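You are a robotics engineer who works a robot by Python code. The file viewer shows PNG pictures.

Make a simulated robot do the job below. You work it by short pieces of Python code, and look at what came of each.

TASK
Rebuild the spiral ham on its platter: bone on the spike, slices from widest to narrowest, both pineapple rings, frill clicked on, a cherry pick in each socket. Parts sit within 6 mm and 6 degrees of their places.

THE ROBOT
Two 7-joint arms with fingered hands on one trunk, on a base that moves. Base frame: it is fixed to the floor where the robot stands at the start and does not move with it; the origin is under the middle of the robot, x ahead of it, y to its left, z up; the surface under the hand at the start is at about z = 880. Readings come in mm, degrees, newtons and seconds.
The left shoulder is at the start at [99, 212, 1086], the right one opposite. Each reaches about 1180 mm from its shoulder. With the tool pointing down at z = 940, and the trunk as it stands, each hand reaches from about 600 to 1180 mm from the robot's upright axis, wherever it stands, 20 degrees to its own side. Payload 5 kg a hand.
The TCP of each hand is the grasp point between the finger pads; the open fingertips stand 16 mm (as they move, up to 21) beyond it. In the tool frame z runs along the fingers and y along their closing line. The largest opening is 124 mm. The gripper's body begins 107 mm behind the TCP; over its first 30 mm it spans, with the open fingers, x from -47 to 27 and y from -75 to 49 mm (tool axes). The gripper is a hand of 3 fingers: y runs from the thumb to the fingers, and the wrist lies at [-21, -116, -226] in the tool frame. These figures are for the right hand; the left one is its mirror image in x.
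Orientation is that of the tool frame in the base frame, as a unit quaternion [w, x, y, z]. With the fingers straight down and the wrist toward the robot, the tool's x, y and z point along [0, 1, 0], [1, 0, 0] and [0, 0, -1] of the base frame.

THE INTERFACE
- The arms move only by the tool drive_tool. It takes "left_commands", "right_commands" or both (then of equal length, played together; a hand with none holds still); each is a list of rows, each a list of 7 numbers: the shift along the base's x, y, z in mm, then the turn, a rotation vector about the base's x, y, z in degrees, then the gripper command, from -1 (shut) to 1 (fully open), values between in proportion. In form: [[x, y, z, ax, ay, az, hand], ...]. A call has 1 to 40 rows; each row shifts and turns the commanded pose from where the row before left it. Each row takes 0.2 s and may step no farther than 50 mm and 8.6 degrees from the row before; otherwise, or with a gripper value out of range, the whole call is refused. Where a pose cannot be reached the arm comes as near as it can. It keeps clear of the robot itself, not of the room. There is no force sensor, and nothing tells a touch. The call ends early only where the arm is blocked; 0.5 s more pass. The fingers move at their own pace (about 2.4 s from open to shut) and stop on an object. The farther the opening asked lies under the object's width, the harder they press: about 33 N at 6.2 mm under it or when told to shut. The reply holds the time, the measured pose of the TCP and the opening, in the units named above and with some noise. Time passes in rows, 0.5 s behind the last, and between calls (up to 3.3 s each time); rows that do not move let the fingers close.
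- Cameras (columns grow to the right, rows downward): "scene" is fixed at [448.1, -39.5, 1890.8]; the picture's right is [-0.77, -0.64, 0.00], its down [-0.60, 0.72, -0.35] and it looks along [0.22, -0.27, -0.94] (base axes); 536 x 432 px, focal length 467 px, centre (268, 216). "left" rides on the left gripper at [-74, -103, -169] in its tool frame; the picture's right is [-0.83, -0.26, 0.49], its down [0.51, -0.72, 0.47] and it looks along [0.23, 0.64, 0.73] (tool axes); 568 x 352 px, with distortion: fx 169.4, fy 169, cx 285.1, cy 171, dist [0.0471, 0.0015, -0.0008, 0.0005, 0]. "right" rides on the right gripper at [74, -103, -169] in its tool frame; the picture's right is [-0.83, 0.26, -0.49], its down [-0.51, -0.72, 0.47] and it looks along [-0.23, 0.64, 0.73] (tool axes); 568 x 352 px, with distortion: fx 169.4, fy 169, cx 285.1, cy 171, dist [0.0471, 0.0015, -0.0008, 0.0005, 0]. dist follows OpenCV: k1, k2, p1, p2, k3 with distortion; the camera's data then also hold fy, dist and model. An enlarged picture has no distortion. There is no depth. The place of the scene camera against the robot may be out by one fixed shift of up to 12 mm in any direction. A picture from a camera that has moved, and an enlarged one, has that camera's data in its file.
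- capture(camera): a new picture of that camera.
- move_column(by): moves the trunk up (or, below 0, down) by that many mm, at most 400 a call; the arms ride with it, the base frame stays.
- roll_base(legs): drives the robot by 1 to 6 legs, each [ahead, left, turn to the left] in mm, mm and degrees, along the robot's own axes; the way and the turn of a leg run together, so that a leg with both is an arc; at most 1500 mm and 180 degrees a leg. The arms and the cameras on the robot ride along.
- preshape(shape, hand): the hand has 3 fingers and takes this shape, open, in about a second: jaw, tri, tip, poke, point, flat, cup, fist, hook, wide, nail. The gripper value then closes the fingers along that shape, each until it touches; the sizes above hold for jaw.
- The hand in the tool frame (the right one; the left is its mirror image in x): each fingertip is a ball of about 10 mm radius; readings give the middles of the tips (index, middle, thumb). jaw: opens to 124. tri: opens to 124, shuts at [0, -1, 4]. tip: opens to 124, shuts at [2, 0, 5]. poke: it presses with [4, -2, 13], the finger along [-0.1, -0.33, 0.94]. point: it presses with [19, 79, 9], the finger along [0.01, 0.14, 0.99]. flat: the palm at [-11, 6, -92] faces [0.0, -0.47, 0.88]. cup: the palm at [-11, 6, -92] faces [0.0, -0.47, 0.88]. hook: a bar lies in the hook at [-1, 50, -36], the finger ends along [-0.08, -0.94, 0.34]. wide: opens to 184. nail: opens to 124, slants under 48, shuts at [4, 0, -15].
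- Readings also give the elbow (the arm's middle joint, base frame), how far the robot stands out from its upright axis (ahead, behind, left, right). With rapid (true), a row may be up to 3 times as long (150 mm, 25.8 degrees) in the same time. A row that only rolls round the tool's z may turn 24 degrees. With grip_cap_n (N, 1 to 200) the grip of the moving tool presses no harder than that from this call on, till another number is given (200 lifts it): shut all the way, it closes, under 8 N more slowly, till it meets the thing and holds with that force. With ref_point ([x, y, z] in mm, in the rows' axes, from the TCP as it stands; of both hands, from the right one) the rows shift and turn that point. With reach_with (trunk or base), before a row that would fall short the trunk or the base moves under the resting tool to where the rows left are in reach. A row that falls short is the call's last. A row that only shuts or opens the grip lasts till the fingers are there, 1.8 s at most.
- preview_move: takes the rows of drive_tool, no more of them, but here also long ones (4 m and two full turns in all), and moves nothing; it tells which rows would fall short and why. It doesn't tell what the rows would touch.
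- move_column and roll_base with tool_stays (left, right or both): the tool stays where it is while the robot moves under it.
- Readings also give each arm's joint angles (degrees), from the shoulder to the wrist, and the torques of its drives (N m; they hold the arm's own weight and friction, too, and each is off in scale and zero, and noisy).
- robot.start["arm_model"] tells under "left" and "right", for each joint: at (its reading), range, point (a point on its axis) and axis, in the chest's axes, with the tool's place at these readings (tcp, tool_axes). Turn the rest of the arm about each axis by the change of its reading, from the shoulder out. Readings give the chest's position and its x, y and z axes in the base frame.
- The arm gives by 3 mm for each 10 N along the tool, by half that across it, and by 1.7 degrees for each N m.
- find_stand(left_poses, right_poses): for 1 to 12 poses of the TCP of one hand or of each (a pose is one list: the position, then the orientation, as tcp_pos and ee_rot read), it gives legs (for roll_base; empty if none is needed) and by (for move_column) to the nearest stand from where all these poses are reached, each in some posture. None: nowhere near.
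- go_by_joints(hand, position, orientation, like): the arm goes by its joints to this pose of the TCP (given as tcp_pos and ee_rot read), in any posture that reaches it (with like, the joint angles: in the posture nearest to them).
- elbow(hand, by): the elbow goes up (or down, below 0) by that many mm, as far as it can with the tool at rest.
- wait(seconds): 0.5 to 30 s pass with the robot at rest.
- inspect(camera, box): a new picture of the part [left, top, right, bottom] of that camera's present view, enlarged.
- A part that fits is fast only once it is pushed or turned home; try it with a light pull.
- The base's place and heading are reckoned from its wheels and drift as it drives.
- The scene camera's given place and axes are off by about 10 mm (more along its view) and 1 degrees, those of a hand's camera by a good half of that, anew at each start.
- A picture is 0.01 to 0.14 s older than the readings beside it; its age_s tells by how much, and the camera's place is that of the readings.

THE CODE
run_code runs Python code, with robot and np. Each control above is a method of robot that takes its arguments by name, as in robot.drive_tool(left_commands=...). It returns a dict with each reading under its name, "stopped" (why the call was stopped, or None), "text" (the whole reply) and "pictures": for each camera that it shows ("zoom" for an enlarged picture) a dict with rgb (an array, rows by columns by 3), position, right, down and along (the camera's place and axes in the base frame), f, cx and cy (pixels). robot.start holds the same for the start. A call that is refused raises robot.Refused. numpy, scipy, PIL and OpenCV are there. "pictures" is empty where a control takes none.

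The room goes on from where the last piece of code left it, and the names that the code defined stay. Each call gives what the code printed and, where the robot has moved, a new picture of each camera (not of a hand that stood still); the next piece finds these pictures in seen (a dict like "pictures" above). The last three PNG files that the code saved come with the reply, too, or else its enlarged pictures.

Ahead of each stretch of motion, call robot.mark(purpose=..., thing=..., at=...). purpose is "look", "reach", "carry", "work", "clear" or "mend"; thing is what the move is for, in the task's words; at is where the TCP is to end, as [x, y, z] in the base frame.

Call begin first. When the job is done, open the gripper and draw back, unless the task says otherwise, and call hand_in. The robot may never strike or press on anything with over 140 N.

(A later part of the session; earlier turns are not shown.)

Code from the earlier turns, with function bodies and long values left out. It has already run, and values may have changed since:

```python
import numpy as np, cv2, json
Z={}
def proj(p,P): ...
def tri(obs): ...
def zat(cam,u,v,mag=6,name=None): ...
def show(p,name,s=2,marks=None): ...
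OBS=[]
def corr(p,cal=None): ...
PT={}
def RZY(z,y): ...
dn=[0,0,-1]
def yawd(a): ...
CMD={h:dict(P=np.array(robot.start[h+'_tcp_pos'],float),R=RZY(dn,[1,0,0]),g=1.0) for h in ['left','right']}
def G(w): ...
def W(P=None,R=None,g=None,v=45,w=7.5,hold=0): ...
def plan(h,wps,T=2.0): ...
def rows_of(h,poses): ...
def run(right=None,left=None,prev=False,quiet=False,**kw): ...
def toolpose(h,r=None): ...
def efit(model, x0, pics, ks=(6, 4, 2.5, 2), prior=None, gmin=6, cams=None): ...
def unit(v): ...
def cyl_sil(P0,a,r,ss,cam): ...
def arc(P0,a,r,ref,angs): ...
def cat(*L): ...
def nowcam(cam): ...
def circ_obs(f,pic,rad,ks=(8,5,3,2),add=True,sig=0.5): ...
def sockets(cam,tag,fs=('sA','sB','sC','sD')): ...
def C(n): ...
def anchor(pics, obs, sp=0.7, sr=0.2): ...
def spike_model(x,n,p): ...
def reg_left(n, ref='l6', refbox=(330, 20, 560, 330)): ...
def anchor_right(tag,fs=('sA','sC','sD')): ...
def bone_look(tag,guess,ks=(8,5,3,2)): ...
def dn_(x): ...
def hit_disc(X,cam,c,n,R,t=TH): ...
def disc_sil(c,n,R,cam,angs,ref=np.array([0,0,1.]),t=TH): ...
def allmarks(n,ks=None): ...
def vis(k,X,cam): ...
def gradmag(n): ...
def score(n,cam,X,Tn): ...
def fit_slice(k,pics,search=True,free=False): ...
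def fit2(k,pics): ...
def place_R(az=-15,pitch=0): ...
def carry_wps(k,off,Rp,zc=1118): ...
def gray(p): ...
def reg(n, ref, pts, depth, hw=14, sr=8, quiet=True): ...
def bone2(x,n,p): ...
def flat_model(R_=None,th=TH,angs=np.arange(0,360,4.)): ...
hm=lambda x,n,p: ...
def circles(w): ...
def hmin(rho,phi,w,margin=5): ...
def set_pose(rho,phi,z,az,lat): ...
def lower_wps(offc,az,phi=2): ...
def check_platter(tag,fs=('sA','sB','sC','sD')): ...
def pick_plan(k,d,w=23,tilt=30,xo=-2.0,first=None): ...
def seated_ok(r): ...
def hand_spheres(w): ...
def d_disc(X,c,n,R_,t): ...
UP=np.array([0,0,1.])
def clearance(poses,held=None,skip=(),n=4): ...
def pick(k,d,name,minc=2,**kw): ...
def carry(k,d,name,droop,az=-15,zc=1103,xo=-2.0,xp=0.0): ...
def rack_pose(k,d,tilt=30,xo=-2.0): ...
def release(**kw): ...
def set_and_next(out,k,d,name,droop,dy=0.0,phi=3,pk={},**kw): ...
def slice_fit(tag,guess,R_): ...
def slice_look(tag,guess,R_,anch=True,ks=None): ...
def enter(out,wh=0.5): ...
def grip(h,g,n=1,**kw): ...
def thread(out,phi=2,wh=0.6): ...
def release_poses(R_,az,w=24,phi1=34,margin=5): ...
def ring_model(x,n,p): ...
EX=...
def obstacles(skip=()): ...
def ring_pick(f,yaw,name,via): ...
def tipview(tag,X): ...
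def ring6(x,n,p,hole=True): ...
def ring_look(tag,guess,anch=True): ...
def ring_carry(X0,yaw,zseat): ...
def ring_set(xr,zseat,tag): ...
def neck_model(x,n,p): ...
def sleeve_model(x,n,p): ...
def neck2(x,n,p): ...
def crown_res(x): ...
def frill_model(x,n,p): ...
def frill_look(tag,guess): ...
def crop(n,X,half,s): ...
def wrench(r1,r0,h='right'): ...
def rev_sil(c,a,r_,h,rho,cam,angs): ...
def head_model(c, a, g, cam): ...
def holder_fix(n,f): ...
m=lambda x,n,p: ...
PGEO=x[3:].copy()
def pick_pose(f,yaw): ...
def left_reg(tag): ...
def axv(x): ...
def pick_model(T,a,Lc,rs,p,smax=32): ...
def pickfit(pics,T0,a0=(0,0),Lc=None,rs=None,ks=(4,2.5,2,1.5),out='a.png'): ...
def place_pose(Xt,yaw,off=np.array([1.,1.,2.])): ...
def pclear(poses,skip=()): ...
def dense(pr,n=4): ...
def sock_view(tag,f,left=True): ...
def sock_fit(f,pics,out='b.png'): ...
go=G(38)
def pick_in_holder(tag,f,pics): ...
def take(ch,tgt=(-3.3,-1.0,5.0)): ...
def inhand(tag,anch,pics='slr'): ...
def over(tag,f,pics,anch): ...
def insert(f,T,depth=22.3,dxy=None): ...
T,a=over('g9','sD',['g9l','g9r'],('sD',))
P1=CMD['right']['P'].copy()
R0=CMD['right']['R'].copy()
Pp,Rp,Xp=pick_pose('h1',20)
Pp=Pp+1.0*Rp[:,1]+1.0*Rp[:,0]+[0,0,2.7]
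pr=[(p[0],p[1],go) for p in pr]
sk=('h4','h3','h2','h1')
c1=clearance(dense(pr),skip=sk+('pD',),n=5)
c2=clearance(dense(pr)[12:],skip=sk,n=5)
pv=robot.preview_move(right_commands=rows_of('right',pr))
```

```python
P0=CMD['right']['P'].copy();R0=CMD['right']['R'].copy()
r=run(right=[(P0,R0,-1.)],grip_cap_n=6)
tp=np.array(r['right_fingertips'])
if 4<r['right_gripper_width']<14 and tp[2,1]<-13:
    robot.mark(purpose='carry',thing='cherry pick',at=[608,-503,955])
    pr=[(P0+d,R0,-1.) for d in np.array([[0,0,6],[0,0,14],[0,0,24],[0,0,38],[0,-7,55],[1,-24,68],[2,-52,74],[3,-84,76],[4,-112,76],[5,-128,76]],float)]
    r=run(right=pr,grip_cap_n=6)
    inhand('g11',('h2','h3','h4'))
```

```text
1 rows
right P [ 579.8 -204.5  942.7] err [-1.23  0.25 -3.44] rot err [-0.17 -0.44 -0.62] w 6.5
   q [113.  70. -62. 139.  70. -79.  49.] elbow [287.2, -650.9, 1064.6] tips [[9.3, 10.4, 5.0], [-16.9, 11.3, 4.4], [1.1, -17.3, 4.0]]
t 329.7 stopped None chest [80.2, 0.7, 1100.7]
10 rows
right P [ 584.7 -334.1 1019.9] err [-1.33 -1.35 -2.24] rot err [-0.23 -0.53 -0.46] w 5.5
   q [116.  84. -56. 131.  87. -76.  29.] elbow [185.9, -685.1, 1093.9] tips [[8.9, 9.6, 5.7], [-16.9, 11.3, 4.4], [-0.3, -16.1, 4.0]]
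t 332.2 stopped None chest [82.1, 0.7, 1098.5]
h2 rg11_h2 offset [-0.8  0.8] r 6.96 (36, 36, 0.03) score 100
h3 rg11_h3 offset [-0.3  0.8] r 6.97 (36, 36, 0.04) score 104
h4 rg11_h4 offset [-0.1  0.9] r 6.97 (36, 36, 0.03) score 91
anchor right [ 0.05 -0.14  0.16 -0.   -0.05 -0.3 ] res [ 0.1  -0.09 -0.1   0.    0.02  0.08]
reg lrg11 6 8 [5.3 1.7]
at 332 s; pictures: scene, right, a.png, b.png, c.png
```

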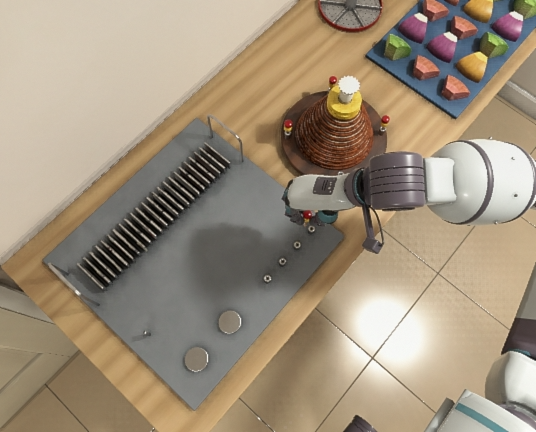

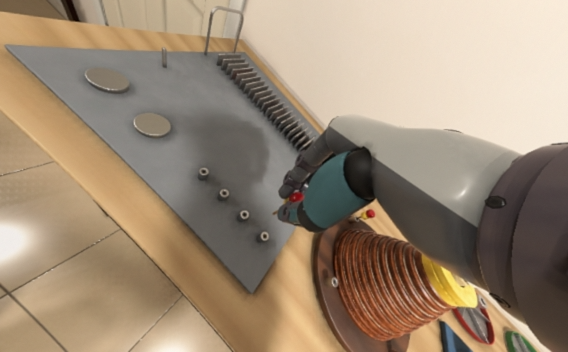

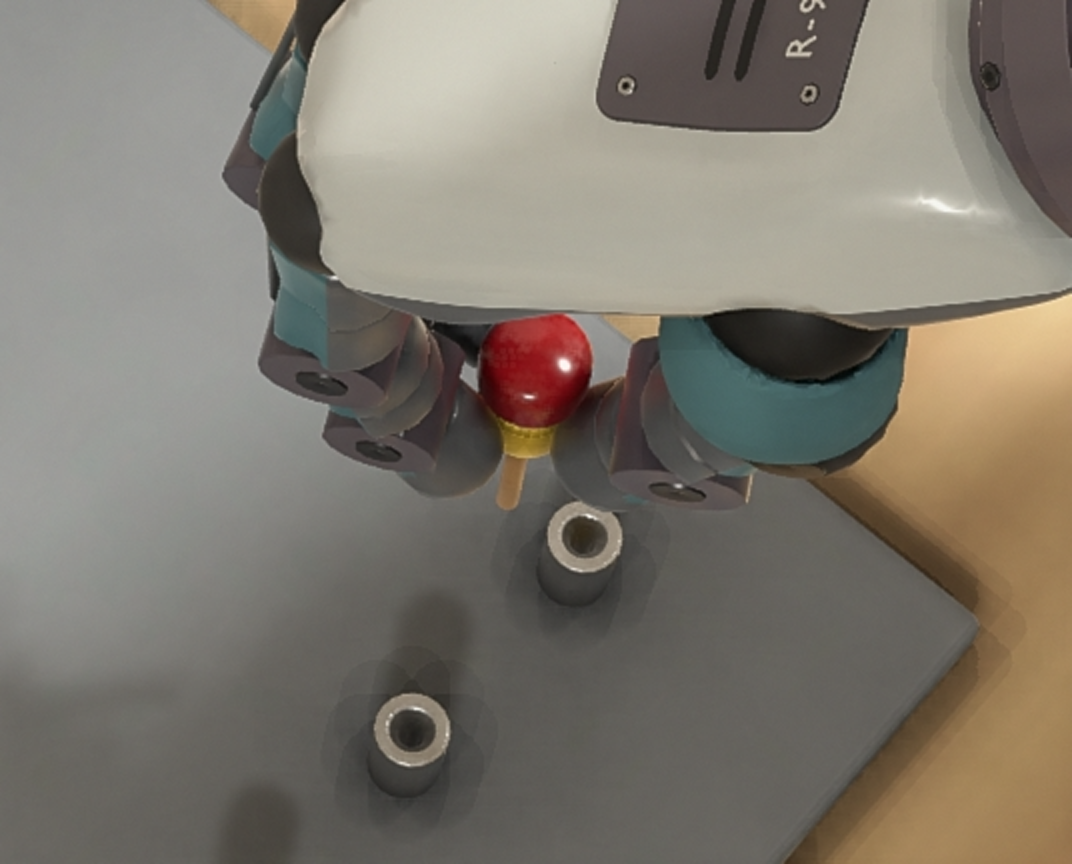

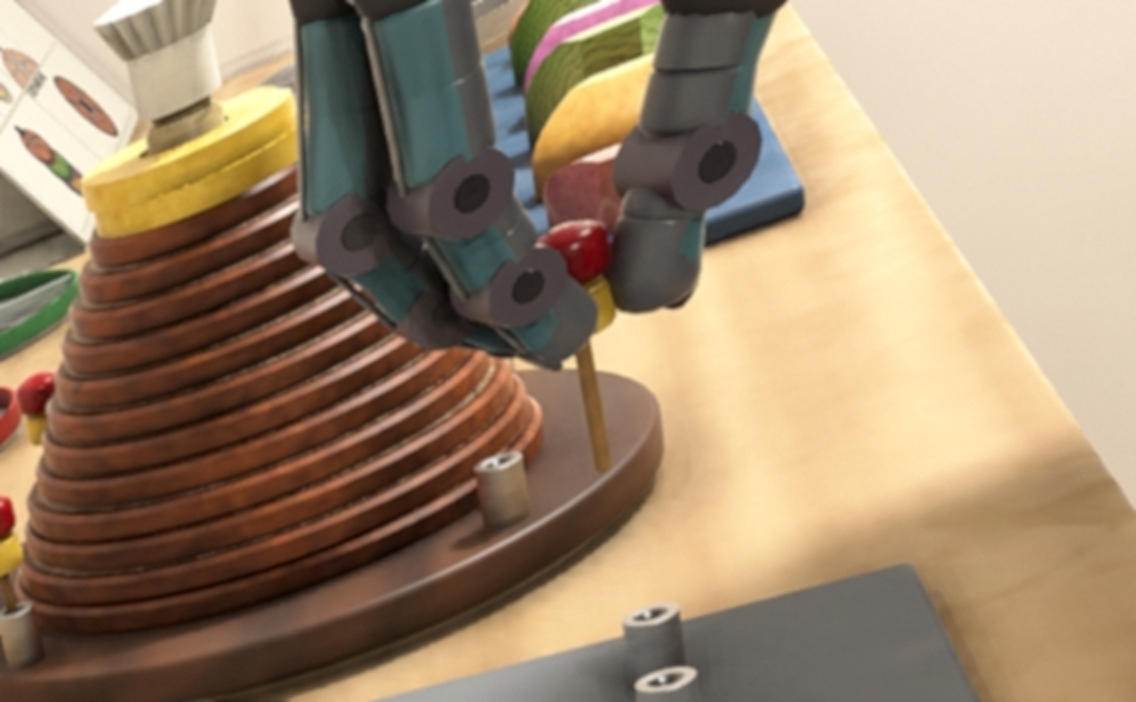

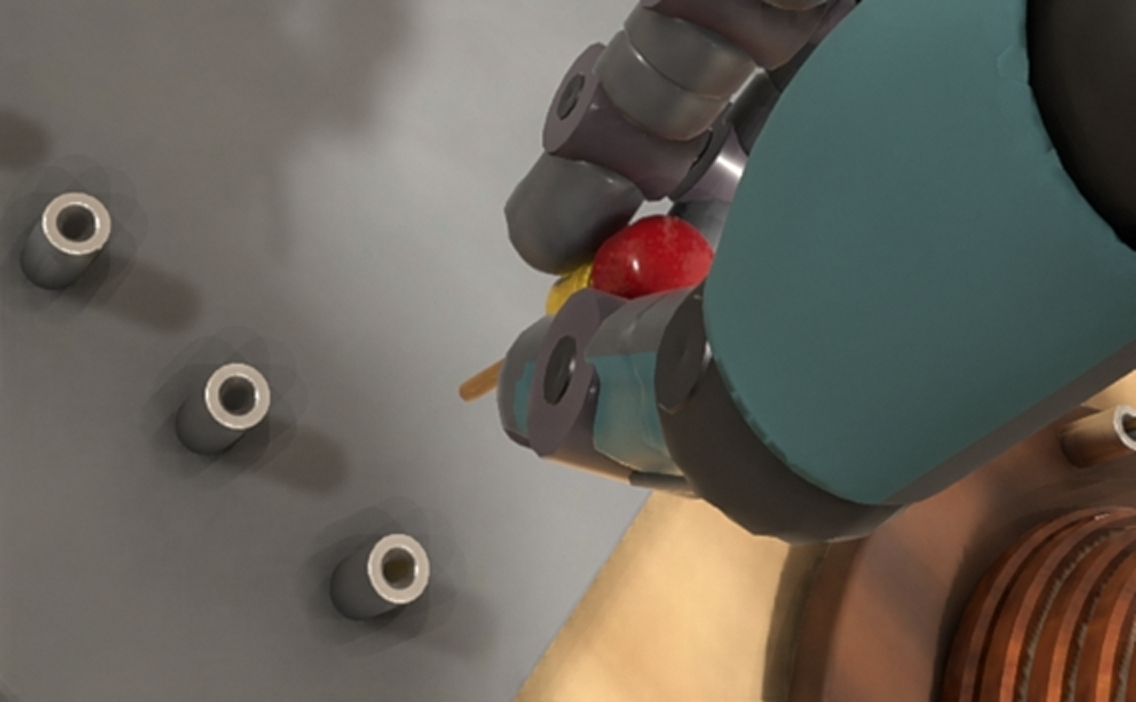

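```python
T0,res=tri([(C('g11s'),507/2,501/2),(C('g11l'),603/2,465/2),(C('g11r'),468/2,392/2)]);print(T0,res)
T,a,x=pickfit(['g11s','g11l','g11r'],T0-[0,0,1.5],(3,-2),Lc=61.2,rs=1.85)
P,R=toolpose('right');INH=dict(T=R.T@(T-P),a=R.T@a)
sk=('h4','h3','h2','h1')
for yaw in (25,30,35,40,45,50):
    Ps,Rs=place_pose(PT['sC']+[0,0,-22],yaw,np.zeros(3));print(yaw,end=' ');clearance([(Ps,Rs,-1.),(Ps,Rs,G(38)),(Ps+[0,0,30],Rs,G(38))],skip=sk+('sC',))
for yaw in (42,):
    Pt,Rt=place_pose(PT['sC']+[0,0,8],yaw,np.array([0.8,1.0,2.5]))
    pr=plan('right',[W(Pt+[-3,8,28],Rt,v=36,w=6),W(Pt+[0,0,16],Rt,v=14),W(Pt,Rt,v=10)],2.0)
    print(yaw);c1=clearance(dense(pr),skip=sk);pclear(dense(pr),skip=sk)
    pv=robot.preview_move(right_commands=rows_of('right',pr+[(Pt-[0,0,32],Rt,-1.)]));print(pv['text'][:400])
```

```text
[ 585.1 -336.1  968.6] [0.2, 0.2, 0.4]
tip [ 585.04 -335.86  966.95] tilt deg [ 2.37 -2.24] Lc,rs [61.18  1.85] {'g11s': (75, 99, 0.29), 'g11l': (57, 99, 0.24), 'g11r': (62, 99, 0.2)}
 in tool: tip [-1.4  -0.66 52.96] cherry [-4.93  1.38 -8.09]
25 clearance [('st3', (8.2, 1)), ('st4', (10.8, 1)), ('st2', (11.6, 1)), ('st5', (14.7, 0))]
30 clearance [('st3', (10.3, 1)), ('st2', (13.0, 1)), ('st4', (13.5, 0)), ('st5', (17.3, 0))]
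35 clearance [('st3', (12.2, 0)), ('st2', (14.0, 0)), ('st4', (15.4, 0)), ('st5', (19.6, 0))]
40 clearance [('st3', (13.0, 0)), ('st2', (14.6, 0)), ('st4', (16.9, 0)), ('st1', (21.1, 0))]
45 clearance [('st3', (13.9, 0)), ('st2', (15.3, 0)), ('st4', (17.9, 0)), ('st1', (21.5, 0))]
50 clearance [('st3', (14.9, 0)), ('st2', (16.1, 0)), ('st4', (18.9, 0)), ('st1', (22.0, 0))]
42
clearance [('st5', (25.7, 39)), ('st6', (27.5, 39)), ('st4', (28.8, 39)), ('st7', (32.5, 35))]
pick clearance [('sC', (8.5, 39)), ('st1', (25.7, 39)), ('st2', (27.7, 39)), ('st0', (28.7, 39))]
every row is in reach
right fingertips at the last pose, as now bent (base frame): [[607.0, -487.0, 948.0], [624.0, -505.0, 949.0], [593.0, -511.0, 948.0]]
at 332 s; pictures: scene, a.png
```

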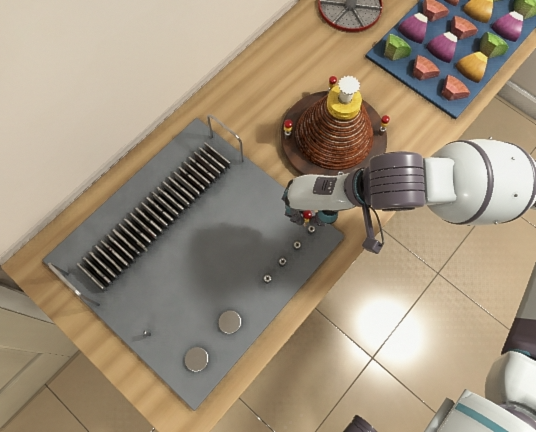

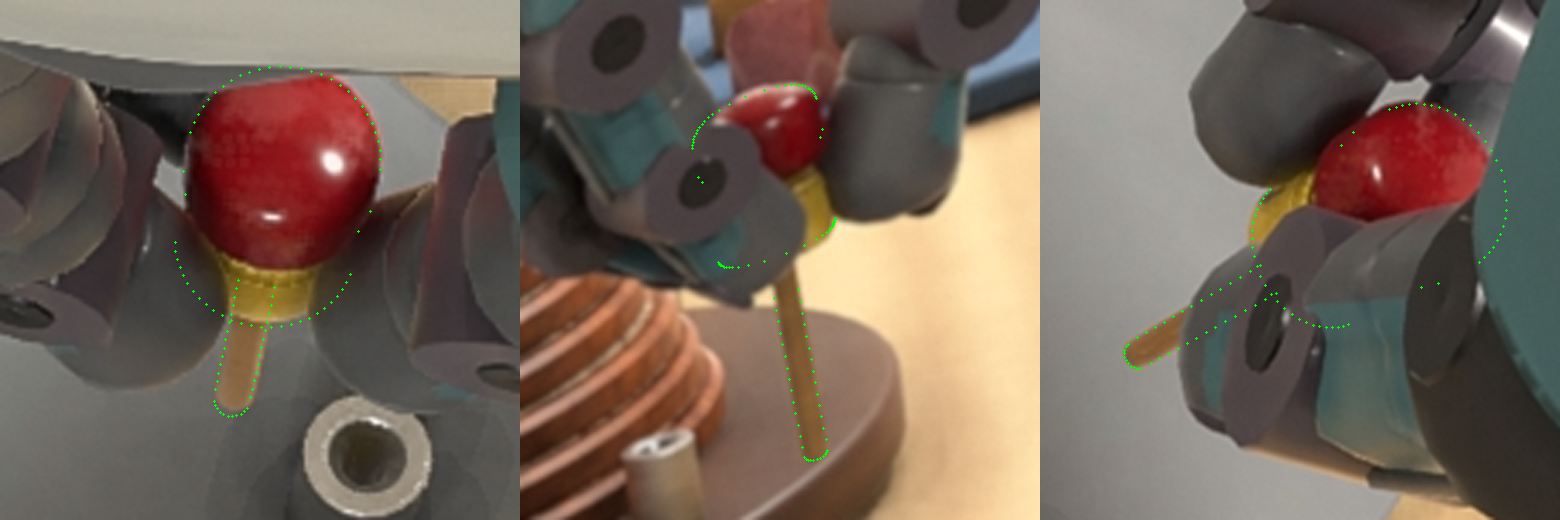

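```python
robot.mark(purpose='carry',thing='cherry pick',at=[float(v) for v in np.round(Pt-[0,0,32])])
r=run(right=pr,grip_cap_n=6)
X=sock_view('g12','sC',True)
T,a=over('g12','sC',['g12s','g12l','g12r'],('sC',))
```

```text
10 rows
right P [ 605.8 -500.1  985. ] err [ 0.66 -0.95 -2.51] rot err [-0.02 -0.22 -0.67] w 7.4
   q [111.  94. -60. 112. 109. -66. -25.] elbow [101.1, -689.2, 1103.1] tips [[8.9, 9.6, 5.7], [-16.9, 11.3, 4.4], [-0.1, -16.2, 3.0]]
t 334.6 stopped None chest [83.4, -0.8, 1096.6]
sC rg12_sC offset [-0.4  1.4] r 6.98 (35, 36, 0.03) score 90
anchor right [ 0.11 -0.48  0.06 -0.16 -0.05 -0.1 ] res [0.02 0.02]
reg lrg12 6 7 [5.  1.2]
g12s socket [ 0.  -0.2] {'g12s': (29, 36, 0.09)}
g12l socket [0.  1.9] {'g12l': (28, 36, 0.22)}
g12r socket [ 0. -0.] {'g12r': (35, 36, 0.06)}
expected [ 1.6 -0.   8. ] [-0.2  0. ]
tip [ 608.83 -503.29  932.24] tilt deg [-0.05  0.38] Lc,rs [61.19  1.86] {'g12s': (53, 99, 0.3), 'g12l': (42, 99, 0.37), 'g12r': (57, 99, 0.16)}
 in tool: tip [-1.2  -1.74 52.9 ] cherry [-4.56  0.69 -8.15]
tip - socket [ 0.7 -0.6  8. ]
at 335 s; pictures: scene, right, a.png, b.png
```

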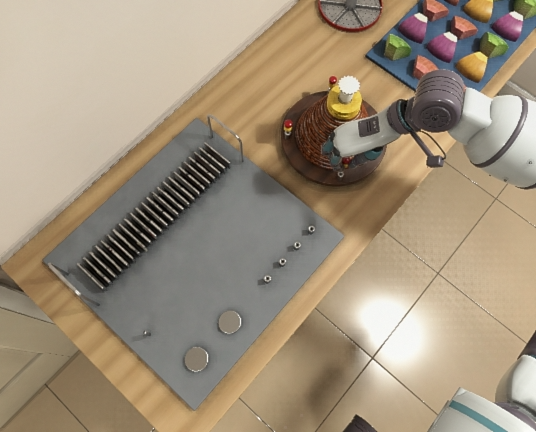

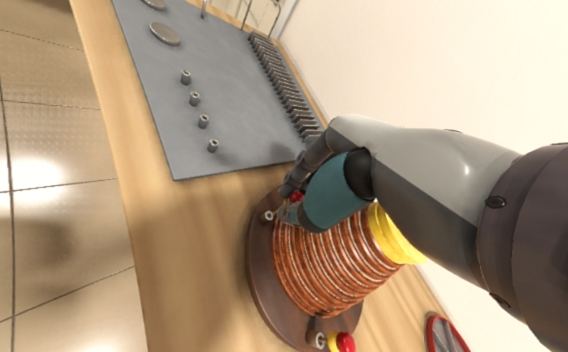

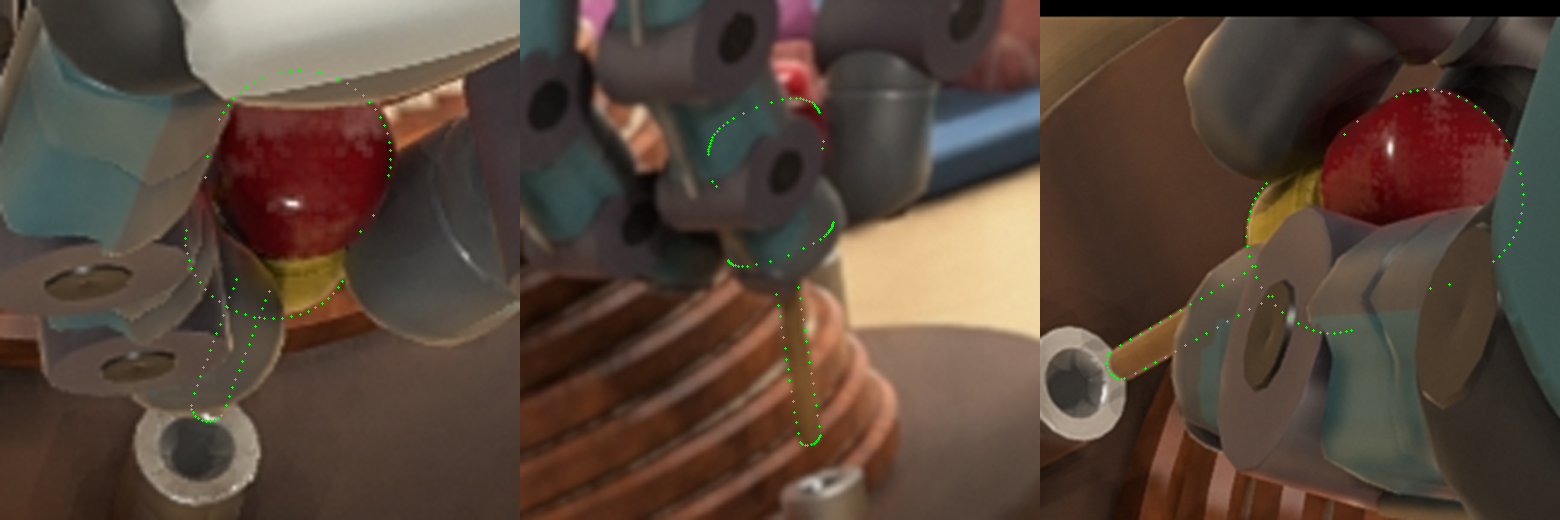

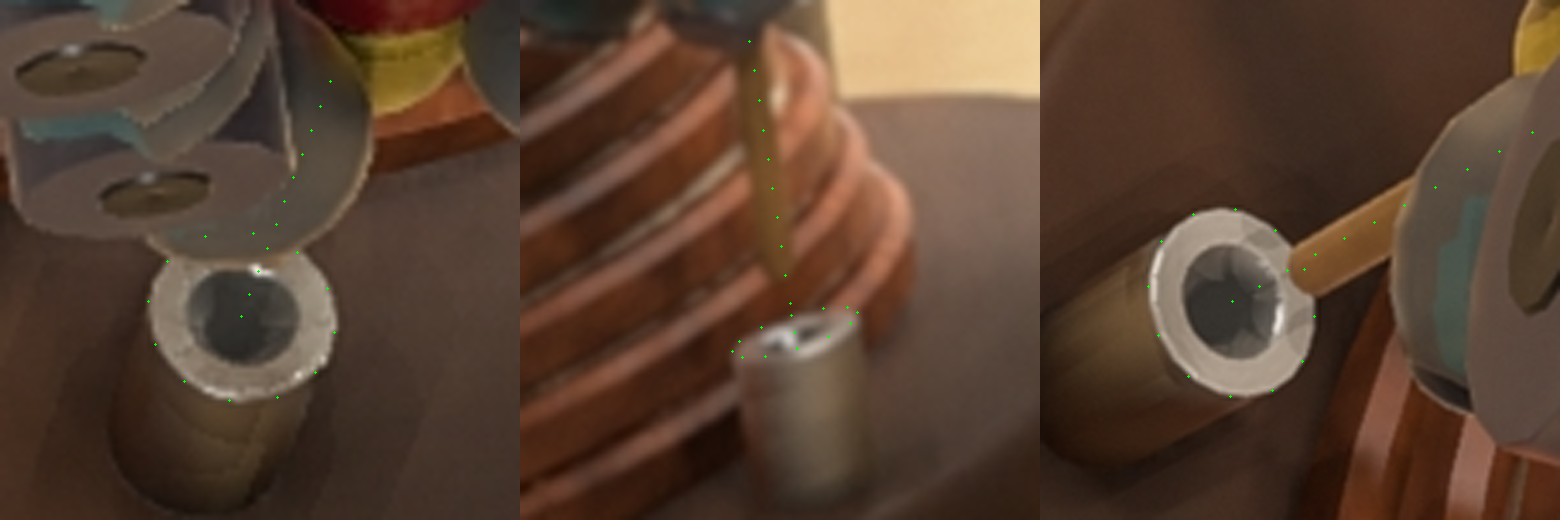

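```python
r=insert('sC',T,22.5,[-0.9,0.6])
X=sock_view('g13','sC',True);left_reg('g13')
show(Z['g13l'],'b.png',marks=[proj(C('g13l'),PT['sC']+np.outer([0,20,39.7],UP))]);show(Z['g13r'],'c.png');show(Z['g13s'],'a.png',marks=[proj(C('g13s'),PT['sC']+np.outer([0,20,39.7],UP))])
```

```text
7 rows
right P [ 603.9 -498.4  954.6] err [-0.34  0.15 -2.4 ] rot err [-0.02 -0.22 -0.67] w 7.4
   q [109.  96. -62. 113. 109. -62. -26.] elbow [90.8, -692.8, 1103.2] tips [[8.9, 9.6, 5.7], [-16.9, 11.3, 4.4], [-0.1, -16.2, 3.0]]
t 336.2 stopped None chest [83.3, -0.8, 1096.6]
asked 30.5 went 30.4
reg lrg13 6 7 [5.  1.1]
at 336 s; pictures: scene, right, b.png, c.png, a.png
```

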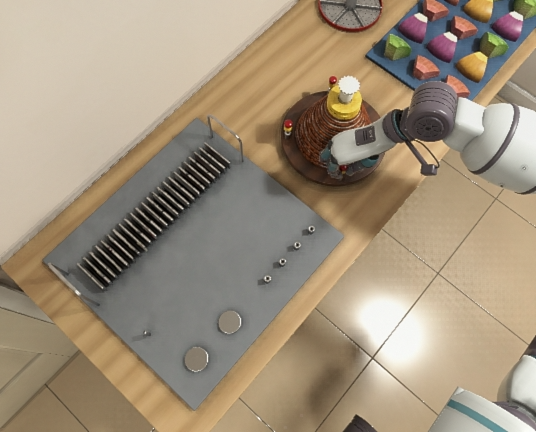

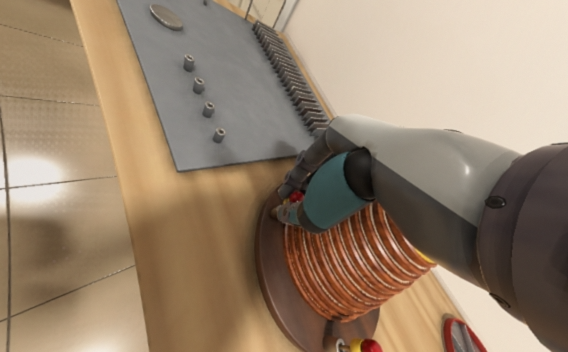

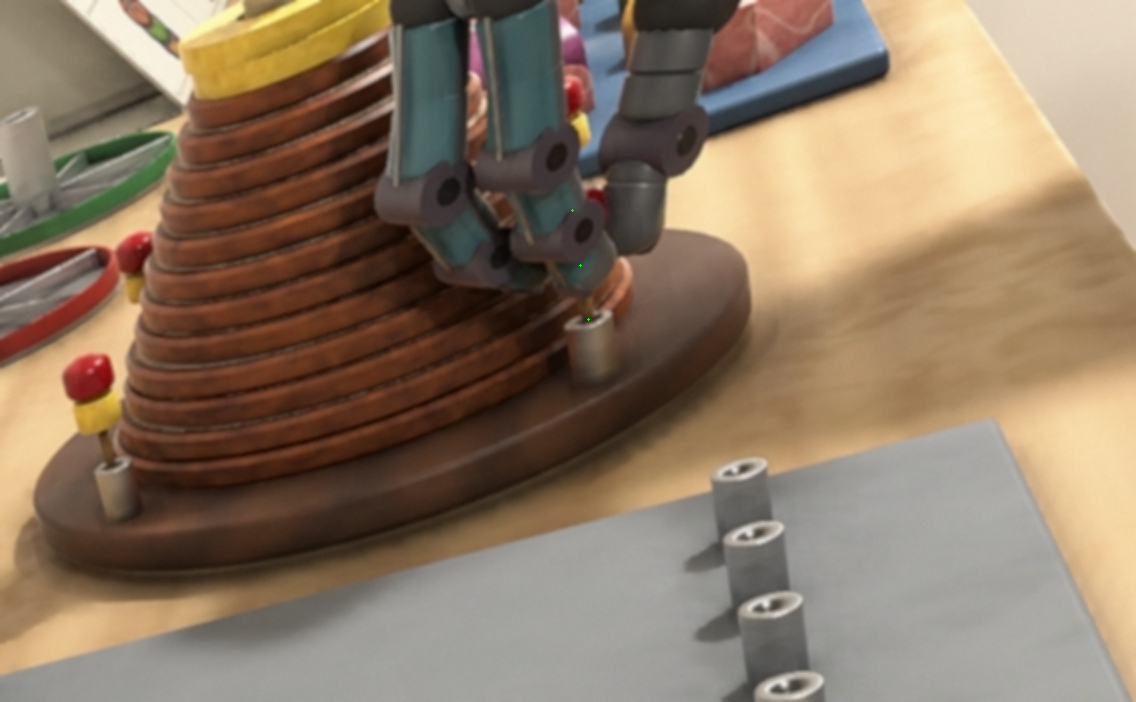

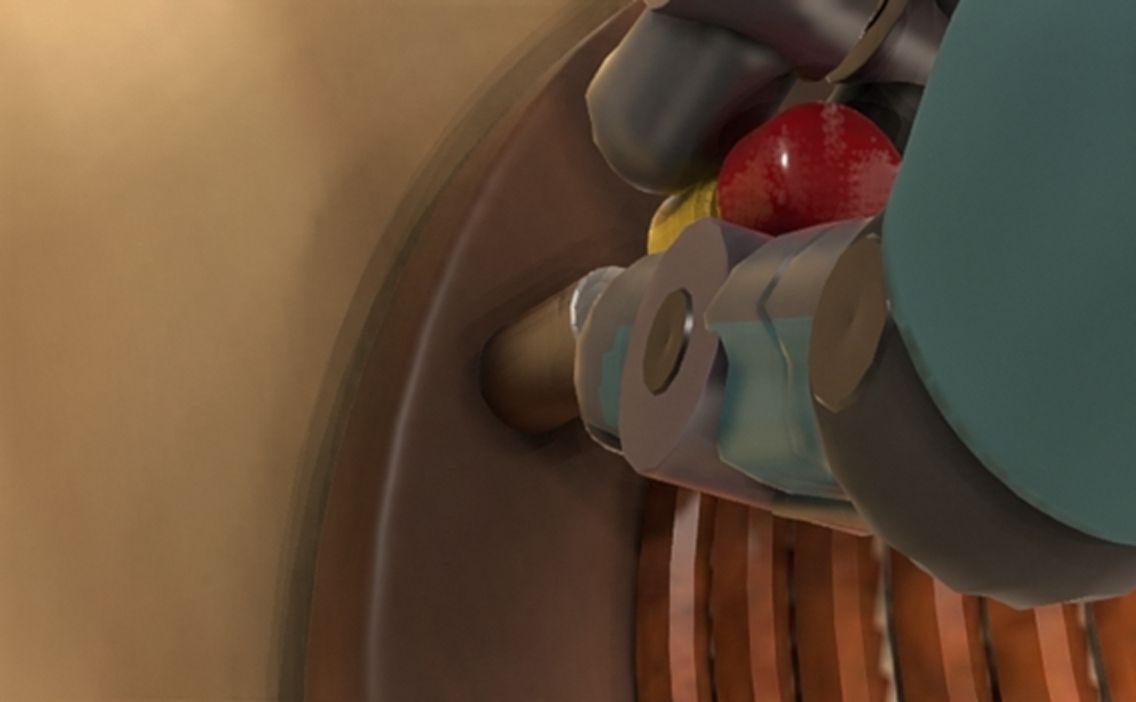

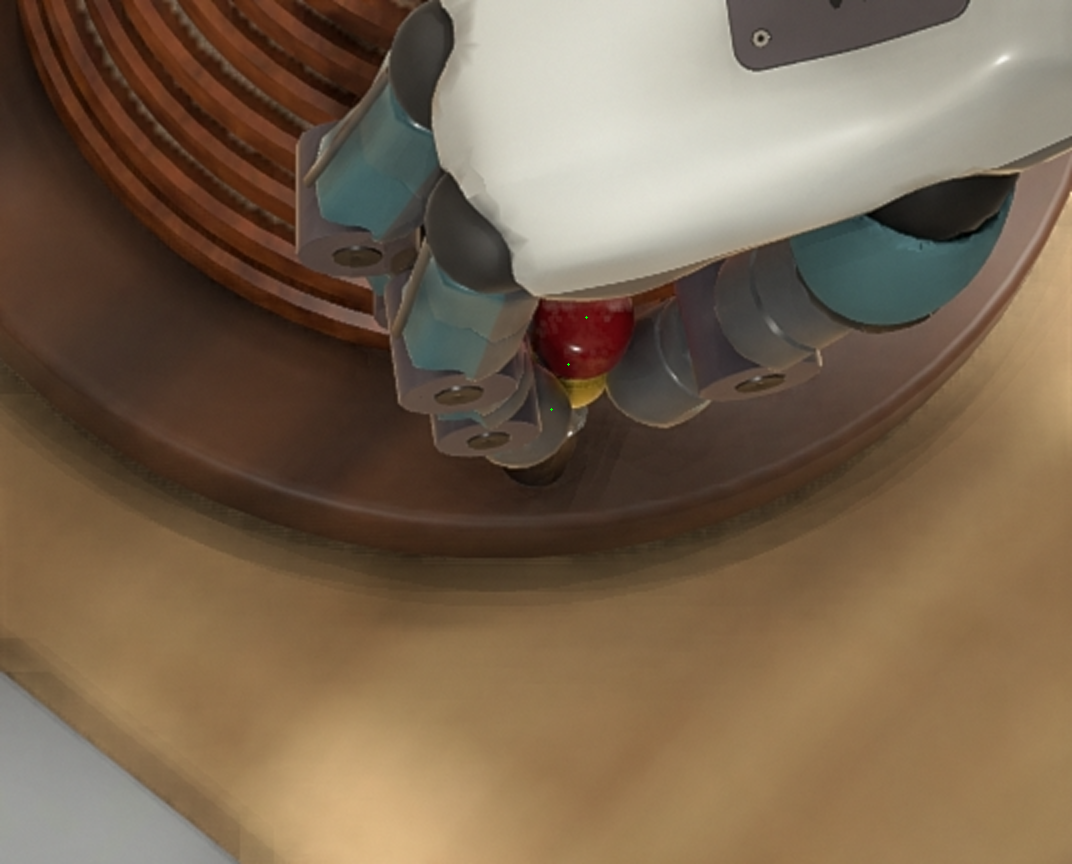

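```python
EX['pC']=(PT['sC']+[0,0,33],UP,10.,28.)
P1=CMD['right']['P'].copy();R0=CMD['right']['R'].copy()
Pe=np.array([490,-400,1100.])
pr=plan('right',[W(P1+[-2,2,45],R0,go,v=22),W([560,-455,1050],RZY(dn,yawd(34)),G(60),v=35),W(Pe,RZY(dn,yawd(20)),1.,v=35)],2.0)
c1=clearance(dense(pr),skip=sk+('pC',),n=5);c2=clearance(dense(pr)[12:],skip=sk,n=5)
pv=robot.preview_move(right_commands=rows_of('right',pr));print(pv['text'][:200])
if min(c1,c2)>10 and 'short' not in pv['text']:
    robot.mark(purpose='clear',thing='cherry pick',at=[float(v) for v in Pe])
    r=run(right=[(P1,R0,go)],grip_cap_n=6)
    if r['right_gripper_width']>28:
        r=run(right=pr)
        zat('scene',335,128,4.0,'fs');show(Z['fs'],'a.png')
        zat('left',*proj(corr(nowcam('left')),[687,-586,990])[0],6,'fl');left_reg('fin');show(Z['fl'],'b.png')
```

```text
clearance [('st3', (15.7, 0)), ('st2', (18.2, 0)), ('st4', (18.7, 0)), ('sC', (21.5, 0)), ('st5', (23.0, 0))]
clearance [('pC', (24.5, 0)), ('st6', (43.7, 0)), ('st5', (44.1, 0)), ('st7', (46.2, 0)), ('st4', (48.0, 0))]
every row is in reach
right fingertips at the last pose, as now bent (base frame): [[496.0, -389.0, 1092.0], [505.0, -412.0, 1092.0], [475.0, -406.0, 1094.0]]
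1 rows
right P [ 603.8 -498.8  953.9] err [-0.44 -0.25 -3.1 ] rot err [-0.02 -0.22 -0.67] w 38.6
   q [108.  96. -62. 113. 109. -62. -26.] elbow [90.8, -692.8, 1103.2] tips [[8.6, 28.1, 5.1], [-15.7, 29.6, 4.6], [-0.2, -29.6, 2.8]]
t 337.8 stopped None chest [83.3, -0.8, 1096.6]
10 rows
right P [ 489.2 -399.  1096.4] err [-0.8  1.  -3.6] rot err [-0.08 -0.51 -0.46] w 105.1
   q [120.  97. -48. 131. 103. -81.  20.] elbow [73.5, -689.6, 1111.6] tips [[8.6, 63.1, 4.9], [-16.1, 62.6, 5.6], [0.3, -63.2, 3.3]]
t 340.3 stopped None chest [83.9, -0.6, 1096.8]
reg lrfin 8 11 [5.1 1.4]
at 343 s; pictures: scene, right, a.png, b.png
```

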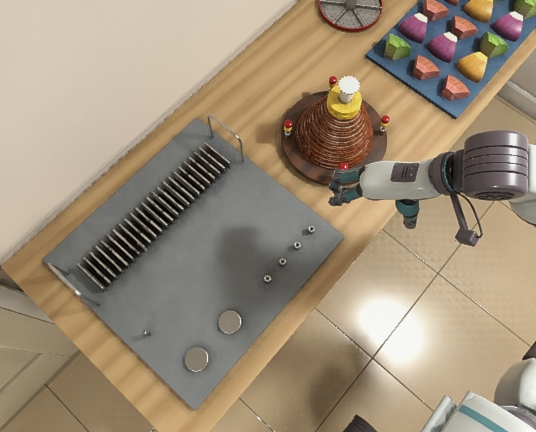

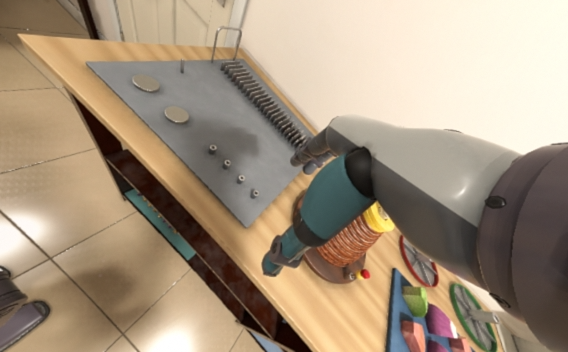

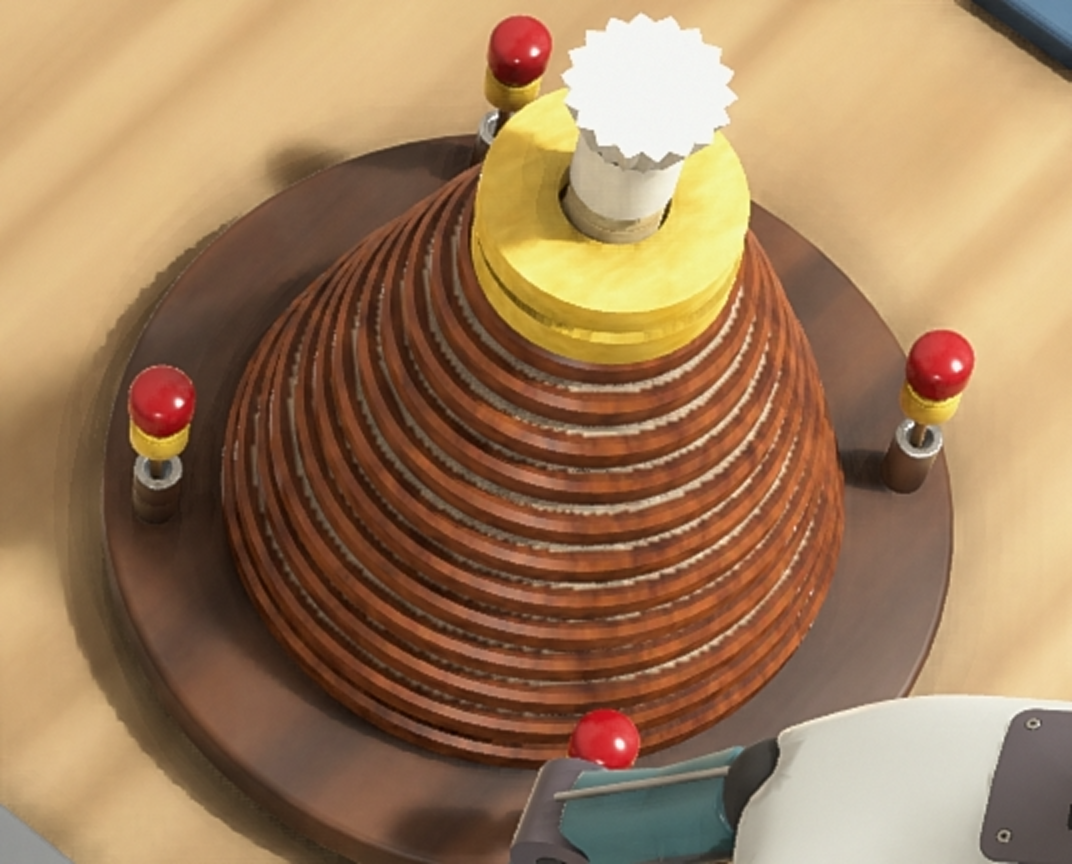

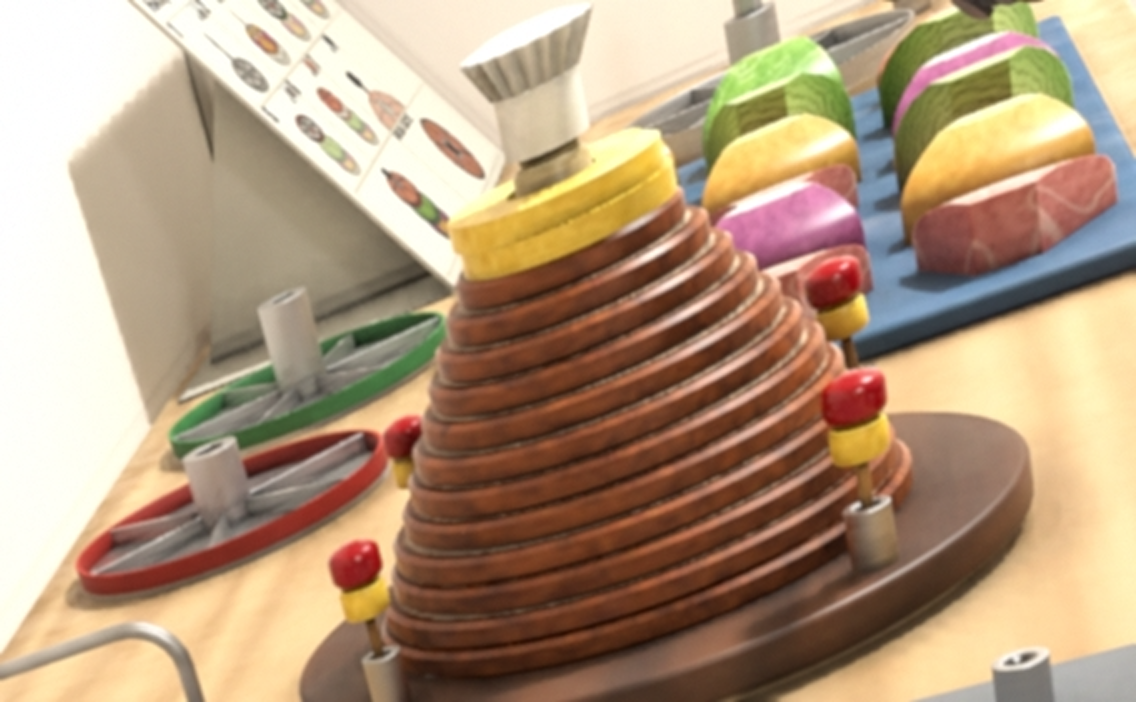

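```python
from PIL import Image
rows=[]
for f in ('sA','sB','sC','sD'):
    X=PT[f]+[0,0,25];pics=[]
    for cam in ('scene','left')+(('right',) if f=='sD' else ()):
        n='fin'+f+cam[0];zat(cam,*proj(corr(nowcam(cam)),X)[0],6,n);pics.append(n)
    if f=='sD':
        circ_obs('sD','finsDr',7.05);anchor(['finsDr'],[(o[1],PT[o[0]],o[2],o[3]) for o in OBS if o[1]=='finsDr'])
    def m(x,n,p):
        a=axv(x[3:5]);c=x[:3]
        return cat(head_model(c,a,PGEO,p['position']),cyl_sil(c,a,1.85,-np.linspace(26,37,6),p['position']))
    def pri(x):
        a=axv(x[3:5]);q=x[:3]-a*(x[2]-PT[f][2]+11)/a[2];return list((q[:2]-PT[f][:2])/0.4)
    x,info=efit(m,[*(PT[f]+[0,0,39.7]),0,0],pics,ks=(12,8,5,3,2),prior=pri)
    a=axv(x[3:5])
    with np.printoptions(precision=2): print(f,'cherry - socket',x[:3]-PT[f],'tilt',np.degrees(a[:2]),round(np.degrees(np.arccos(a[2])),2),info)
    ims=[]
    for n in pics:
        p=C(n);uv=np.concatenate([proj(p,m(x,n,p)[0]),proj(p,arc(PT[f],UP,7.05,np.array([1.,0,0]),np.arange(0,360,30))[0])]);c=uv.mean(0);h=int(max(np.ptp(uv,axis=0))/2+20)
        im=cv2.copyMakeBorder(Z[n]['rgb'],200,200,200,200,cv2.BORDER_CONSTANT);u0,v0=int(c[0])-h,int(c[1])-h
        im=cv2.resize(im[v0+200:v0+200+2*h,u0+200:u0+200+2*h],(400,400),interpolation=cv2.INTER_CUBIC).copy()
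        for u,v in uv: cv2.circle(im,(int((u-u0)*200/h),int((v-v0)*200/h)),1,(0,255,0),-1)
        ims.append(im)
    rows+=ims
Image.fromarray(np.concatenate([np.concatenate(rows[i:i+3],1) for i in (0,3,6)],0)).save('a.png')
```

```text
sA cherry - socket [ 0.81  0.64 38.52] tilt [0.63 0.46] 0.78 {'finsAs': (61, 72, 0.17), 'finsAl': (48, 72, 0.37)}
sB cherry - socket [ 0.64 -1.05 38.38] tilt [-0.95  1.63] 1.89 {'finsBs': (59, 72, 0.11), 'finsBl': (17, 72, 0.71)}
sC cherry - socket [-0.73  0.01 37.42] tilt [ 0.29 12.13] 12.23 {'finsCs': (38, 72, 0.2), 'finsCl': (45, 72, 0.36)}
sD finsDr offset [-0.1  1.1] r 7.07 (33, 36, 0.08) score 61
anchor right [-0.03 -0.09  0.06 -0.07 -0.01 -0.04] res [0.01 0.  ]
sD cherry - socket [ 3.42  1.55 38.83] tilt [2.97 2.87] 4.14 {'finsDs': (66, 72, 0.14), 'finsDl': (32, 72, 0.6), 'finsDr': (68, 72, 0.17)}
at 352 s; pictures: a.png
```

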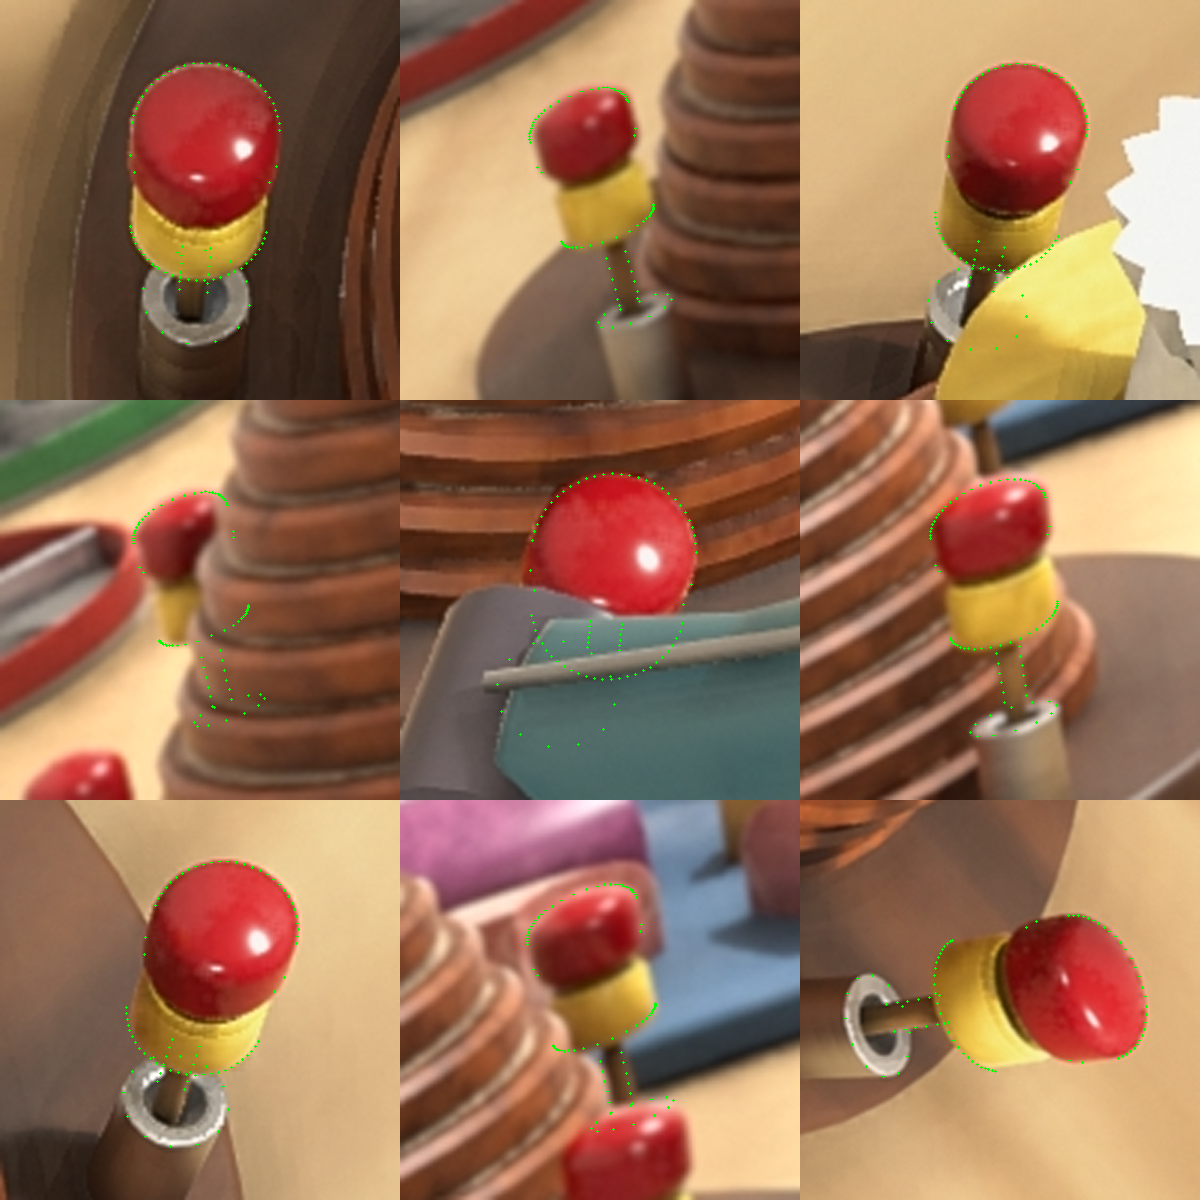

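```python
for f in ('sA','sB','sC','sD'):
    pics=['fin'+f+'s','fin'+f+'l']+(['finsDr'] if f=='sD' else [])
    B=PT[f]+[0,0,-11.5]
    def m(x,n,p):
        a=unit(x-B)
        if f=='sC' and n.endswith('s'): return rev_sil(x,a,*PGEO[:3],p['position'],np.arange(-80,81,5.))
        if f=='sB' and n.endswith('l'): return rev_sil(x,a,*PGEO[:3],p['position'],np.arange(-20,100,5.))
        return cat(head_model(x,a,PGEO,p['position']),cyl_sil(x,a,1.85,-np.linspace(26,37,6),p['position']))
    x,info=efit(m,PT[f]+[0,0,38.8]+([3,1.5,0] if f=='sD' else 0*UP),pics,ks=(6,4,3,2))
    a=unit(x-B)
    with np.printoptions(precision=2): print(f,x-PT[f],'tilt',round(np.degrees(np.arccos(a[2])),2),info)
check_platter('fin',('sA','sD'))
# ham, rings and frill: outlines on the spike's axis over the present pictures
AX=np.array([686.7,-585.6,0.]);O=obstacles()
for k,o in O.items():
    if k[:2] in('st','ri','fr'): print(k,np.round(o[0],1),np.round(o[2],1),np.round(o[3],1))
for n,out in (('fs','a.png'),('fl','b.png')):
    p=C(n);mk=[]
    for k,o in O.items():
        if k[:2] in('st','ri'):
            c=AX+[0,0,o[0][2]];mk.append(proj(p,cyl_sil(c,UP,o[2],np.array([-2.,0,2]),p['position'])[0]))
    mk.append(proj(p,AX+np.outer([1105.],UP)))
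    show(Z[n],out,marks=mk)
```

```text
sA [ 0.88  0.65 38.5 ] tilt 1.26 {'finsAs': (62, 72, 0.14), 'finsAl': (48, 72, 0.38)}
sB [ 0.85 -1.27 38.36] tilt 1.75 {'finsBs': (55, 72, 0.17), 'finsBl': (15, 24, 0.36)}
sC [-0.83  0.47 38.  ] tilt 1.1 {'finsCs': (32, 33, 0.1), 'finsCl': (42, 72, 0.33)}
sD [ 3.49  1.51 38.94] tilt 4.31 {'finsDs': (65, 72, 0.13), 'finsDl': (32, 72, 0.64), 'finsDr': (68, 72, 0.19)}
sA spfin offset [-0.1  0.3] r 6.95 (30, 36, 0.2) score 37
sD spfin offset [-0.4  0.5] r 6.65 (24, 36, 0.18) score 45
st0 [ 687.1 -586.5  907.3] 93.8 11
st1 [ 687.1 -586.5  918.3] 89.8 11
st2 [ 687.1 -586.5  929.3] 85.6 11
st3 [ 687.1 -586.5  940.3] 81.4 11
st4 [ 687.1 -586.5  951.3] 76.8 11
st5 [ 687.1 -586.5  962.3] 72.5 11
st6 [ 687.1 -586.5  973.3] 67.2 11
st7 [ 687.1 -586.5  984.3] 61.8 11
st8 [ 687.1 -586.5  995.3] 56.1 11
st9 [ 687.1 -586.5 1006.3] 51.1 11
st10 [ 687.1 -586.5 1017.3] 44.8 11
st11 [ 687.1 -586.5 1028.3] 38.9 11
ring1 [ 687.4 -586.1 1039. ] 36 10
ring2 [ 687.1 -586.5 1049. ] 36 10
frillon [ 686.6 -585.5 1086. ] 23 39
at 354 s; pictures: a.png, b.png
```

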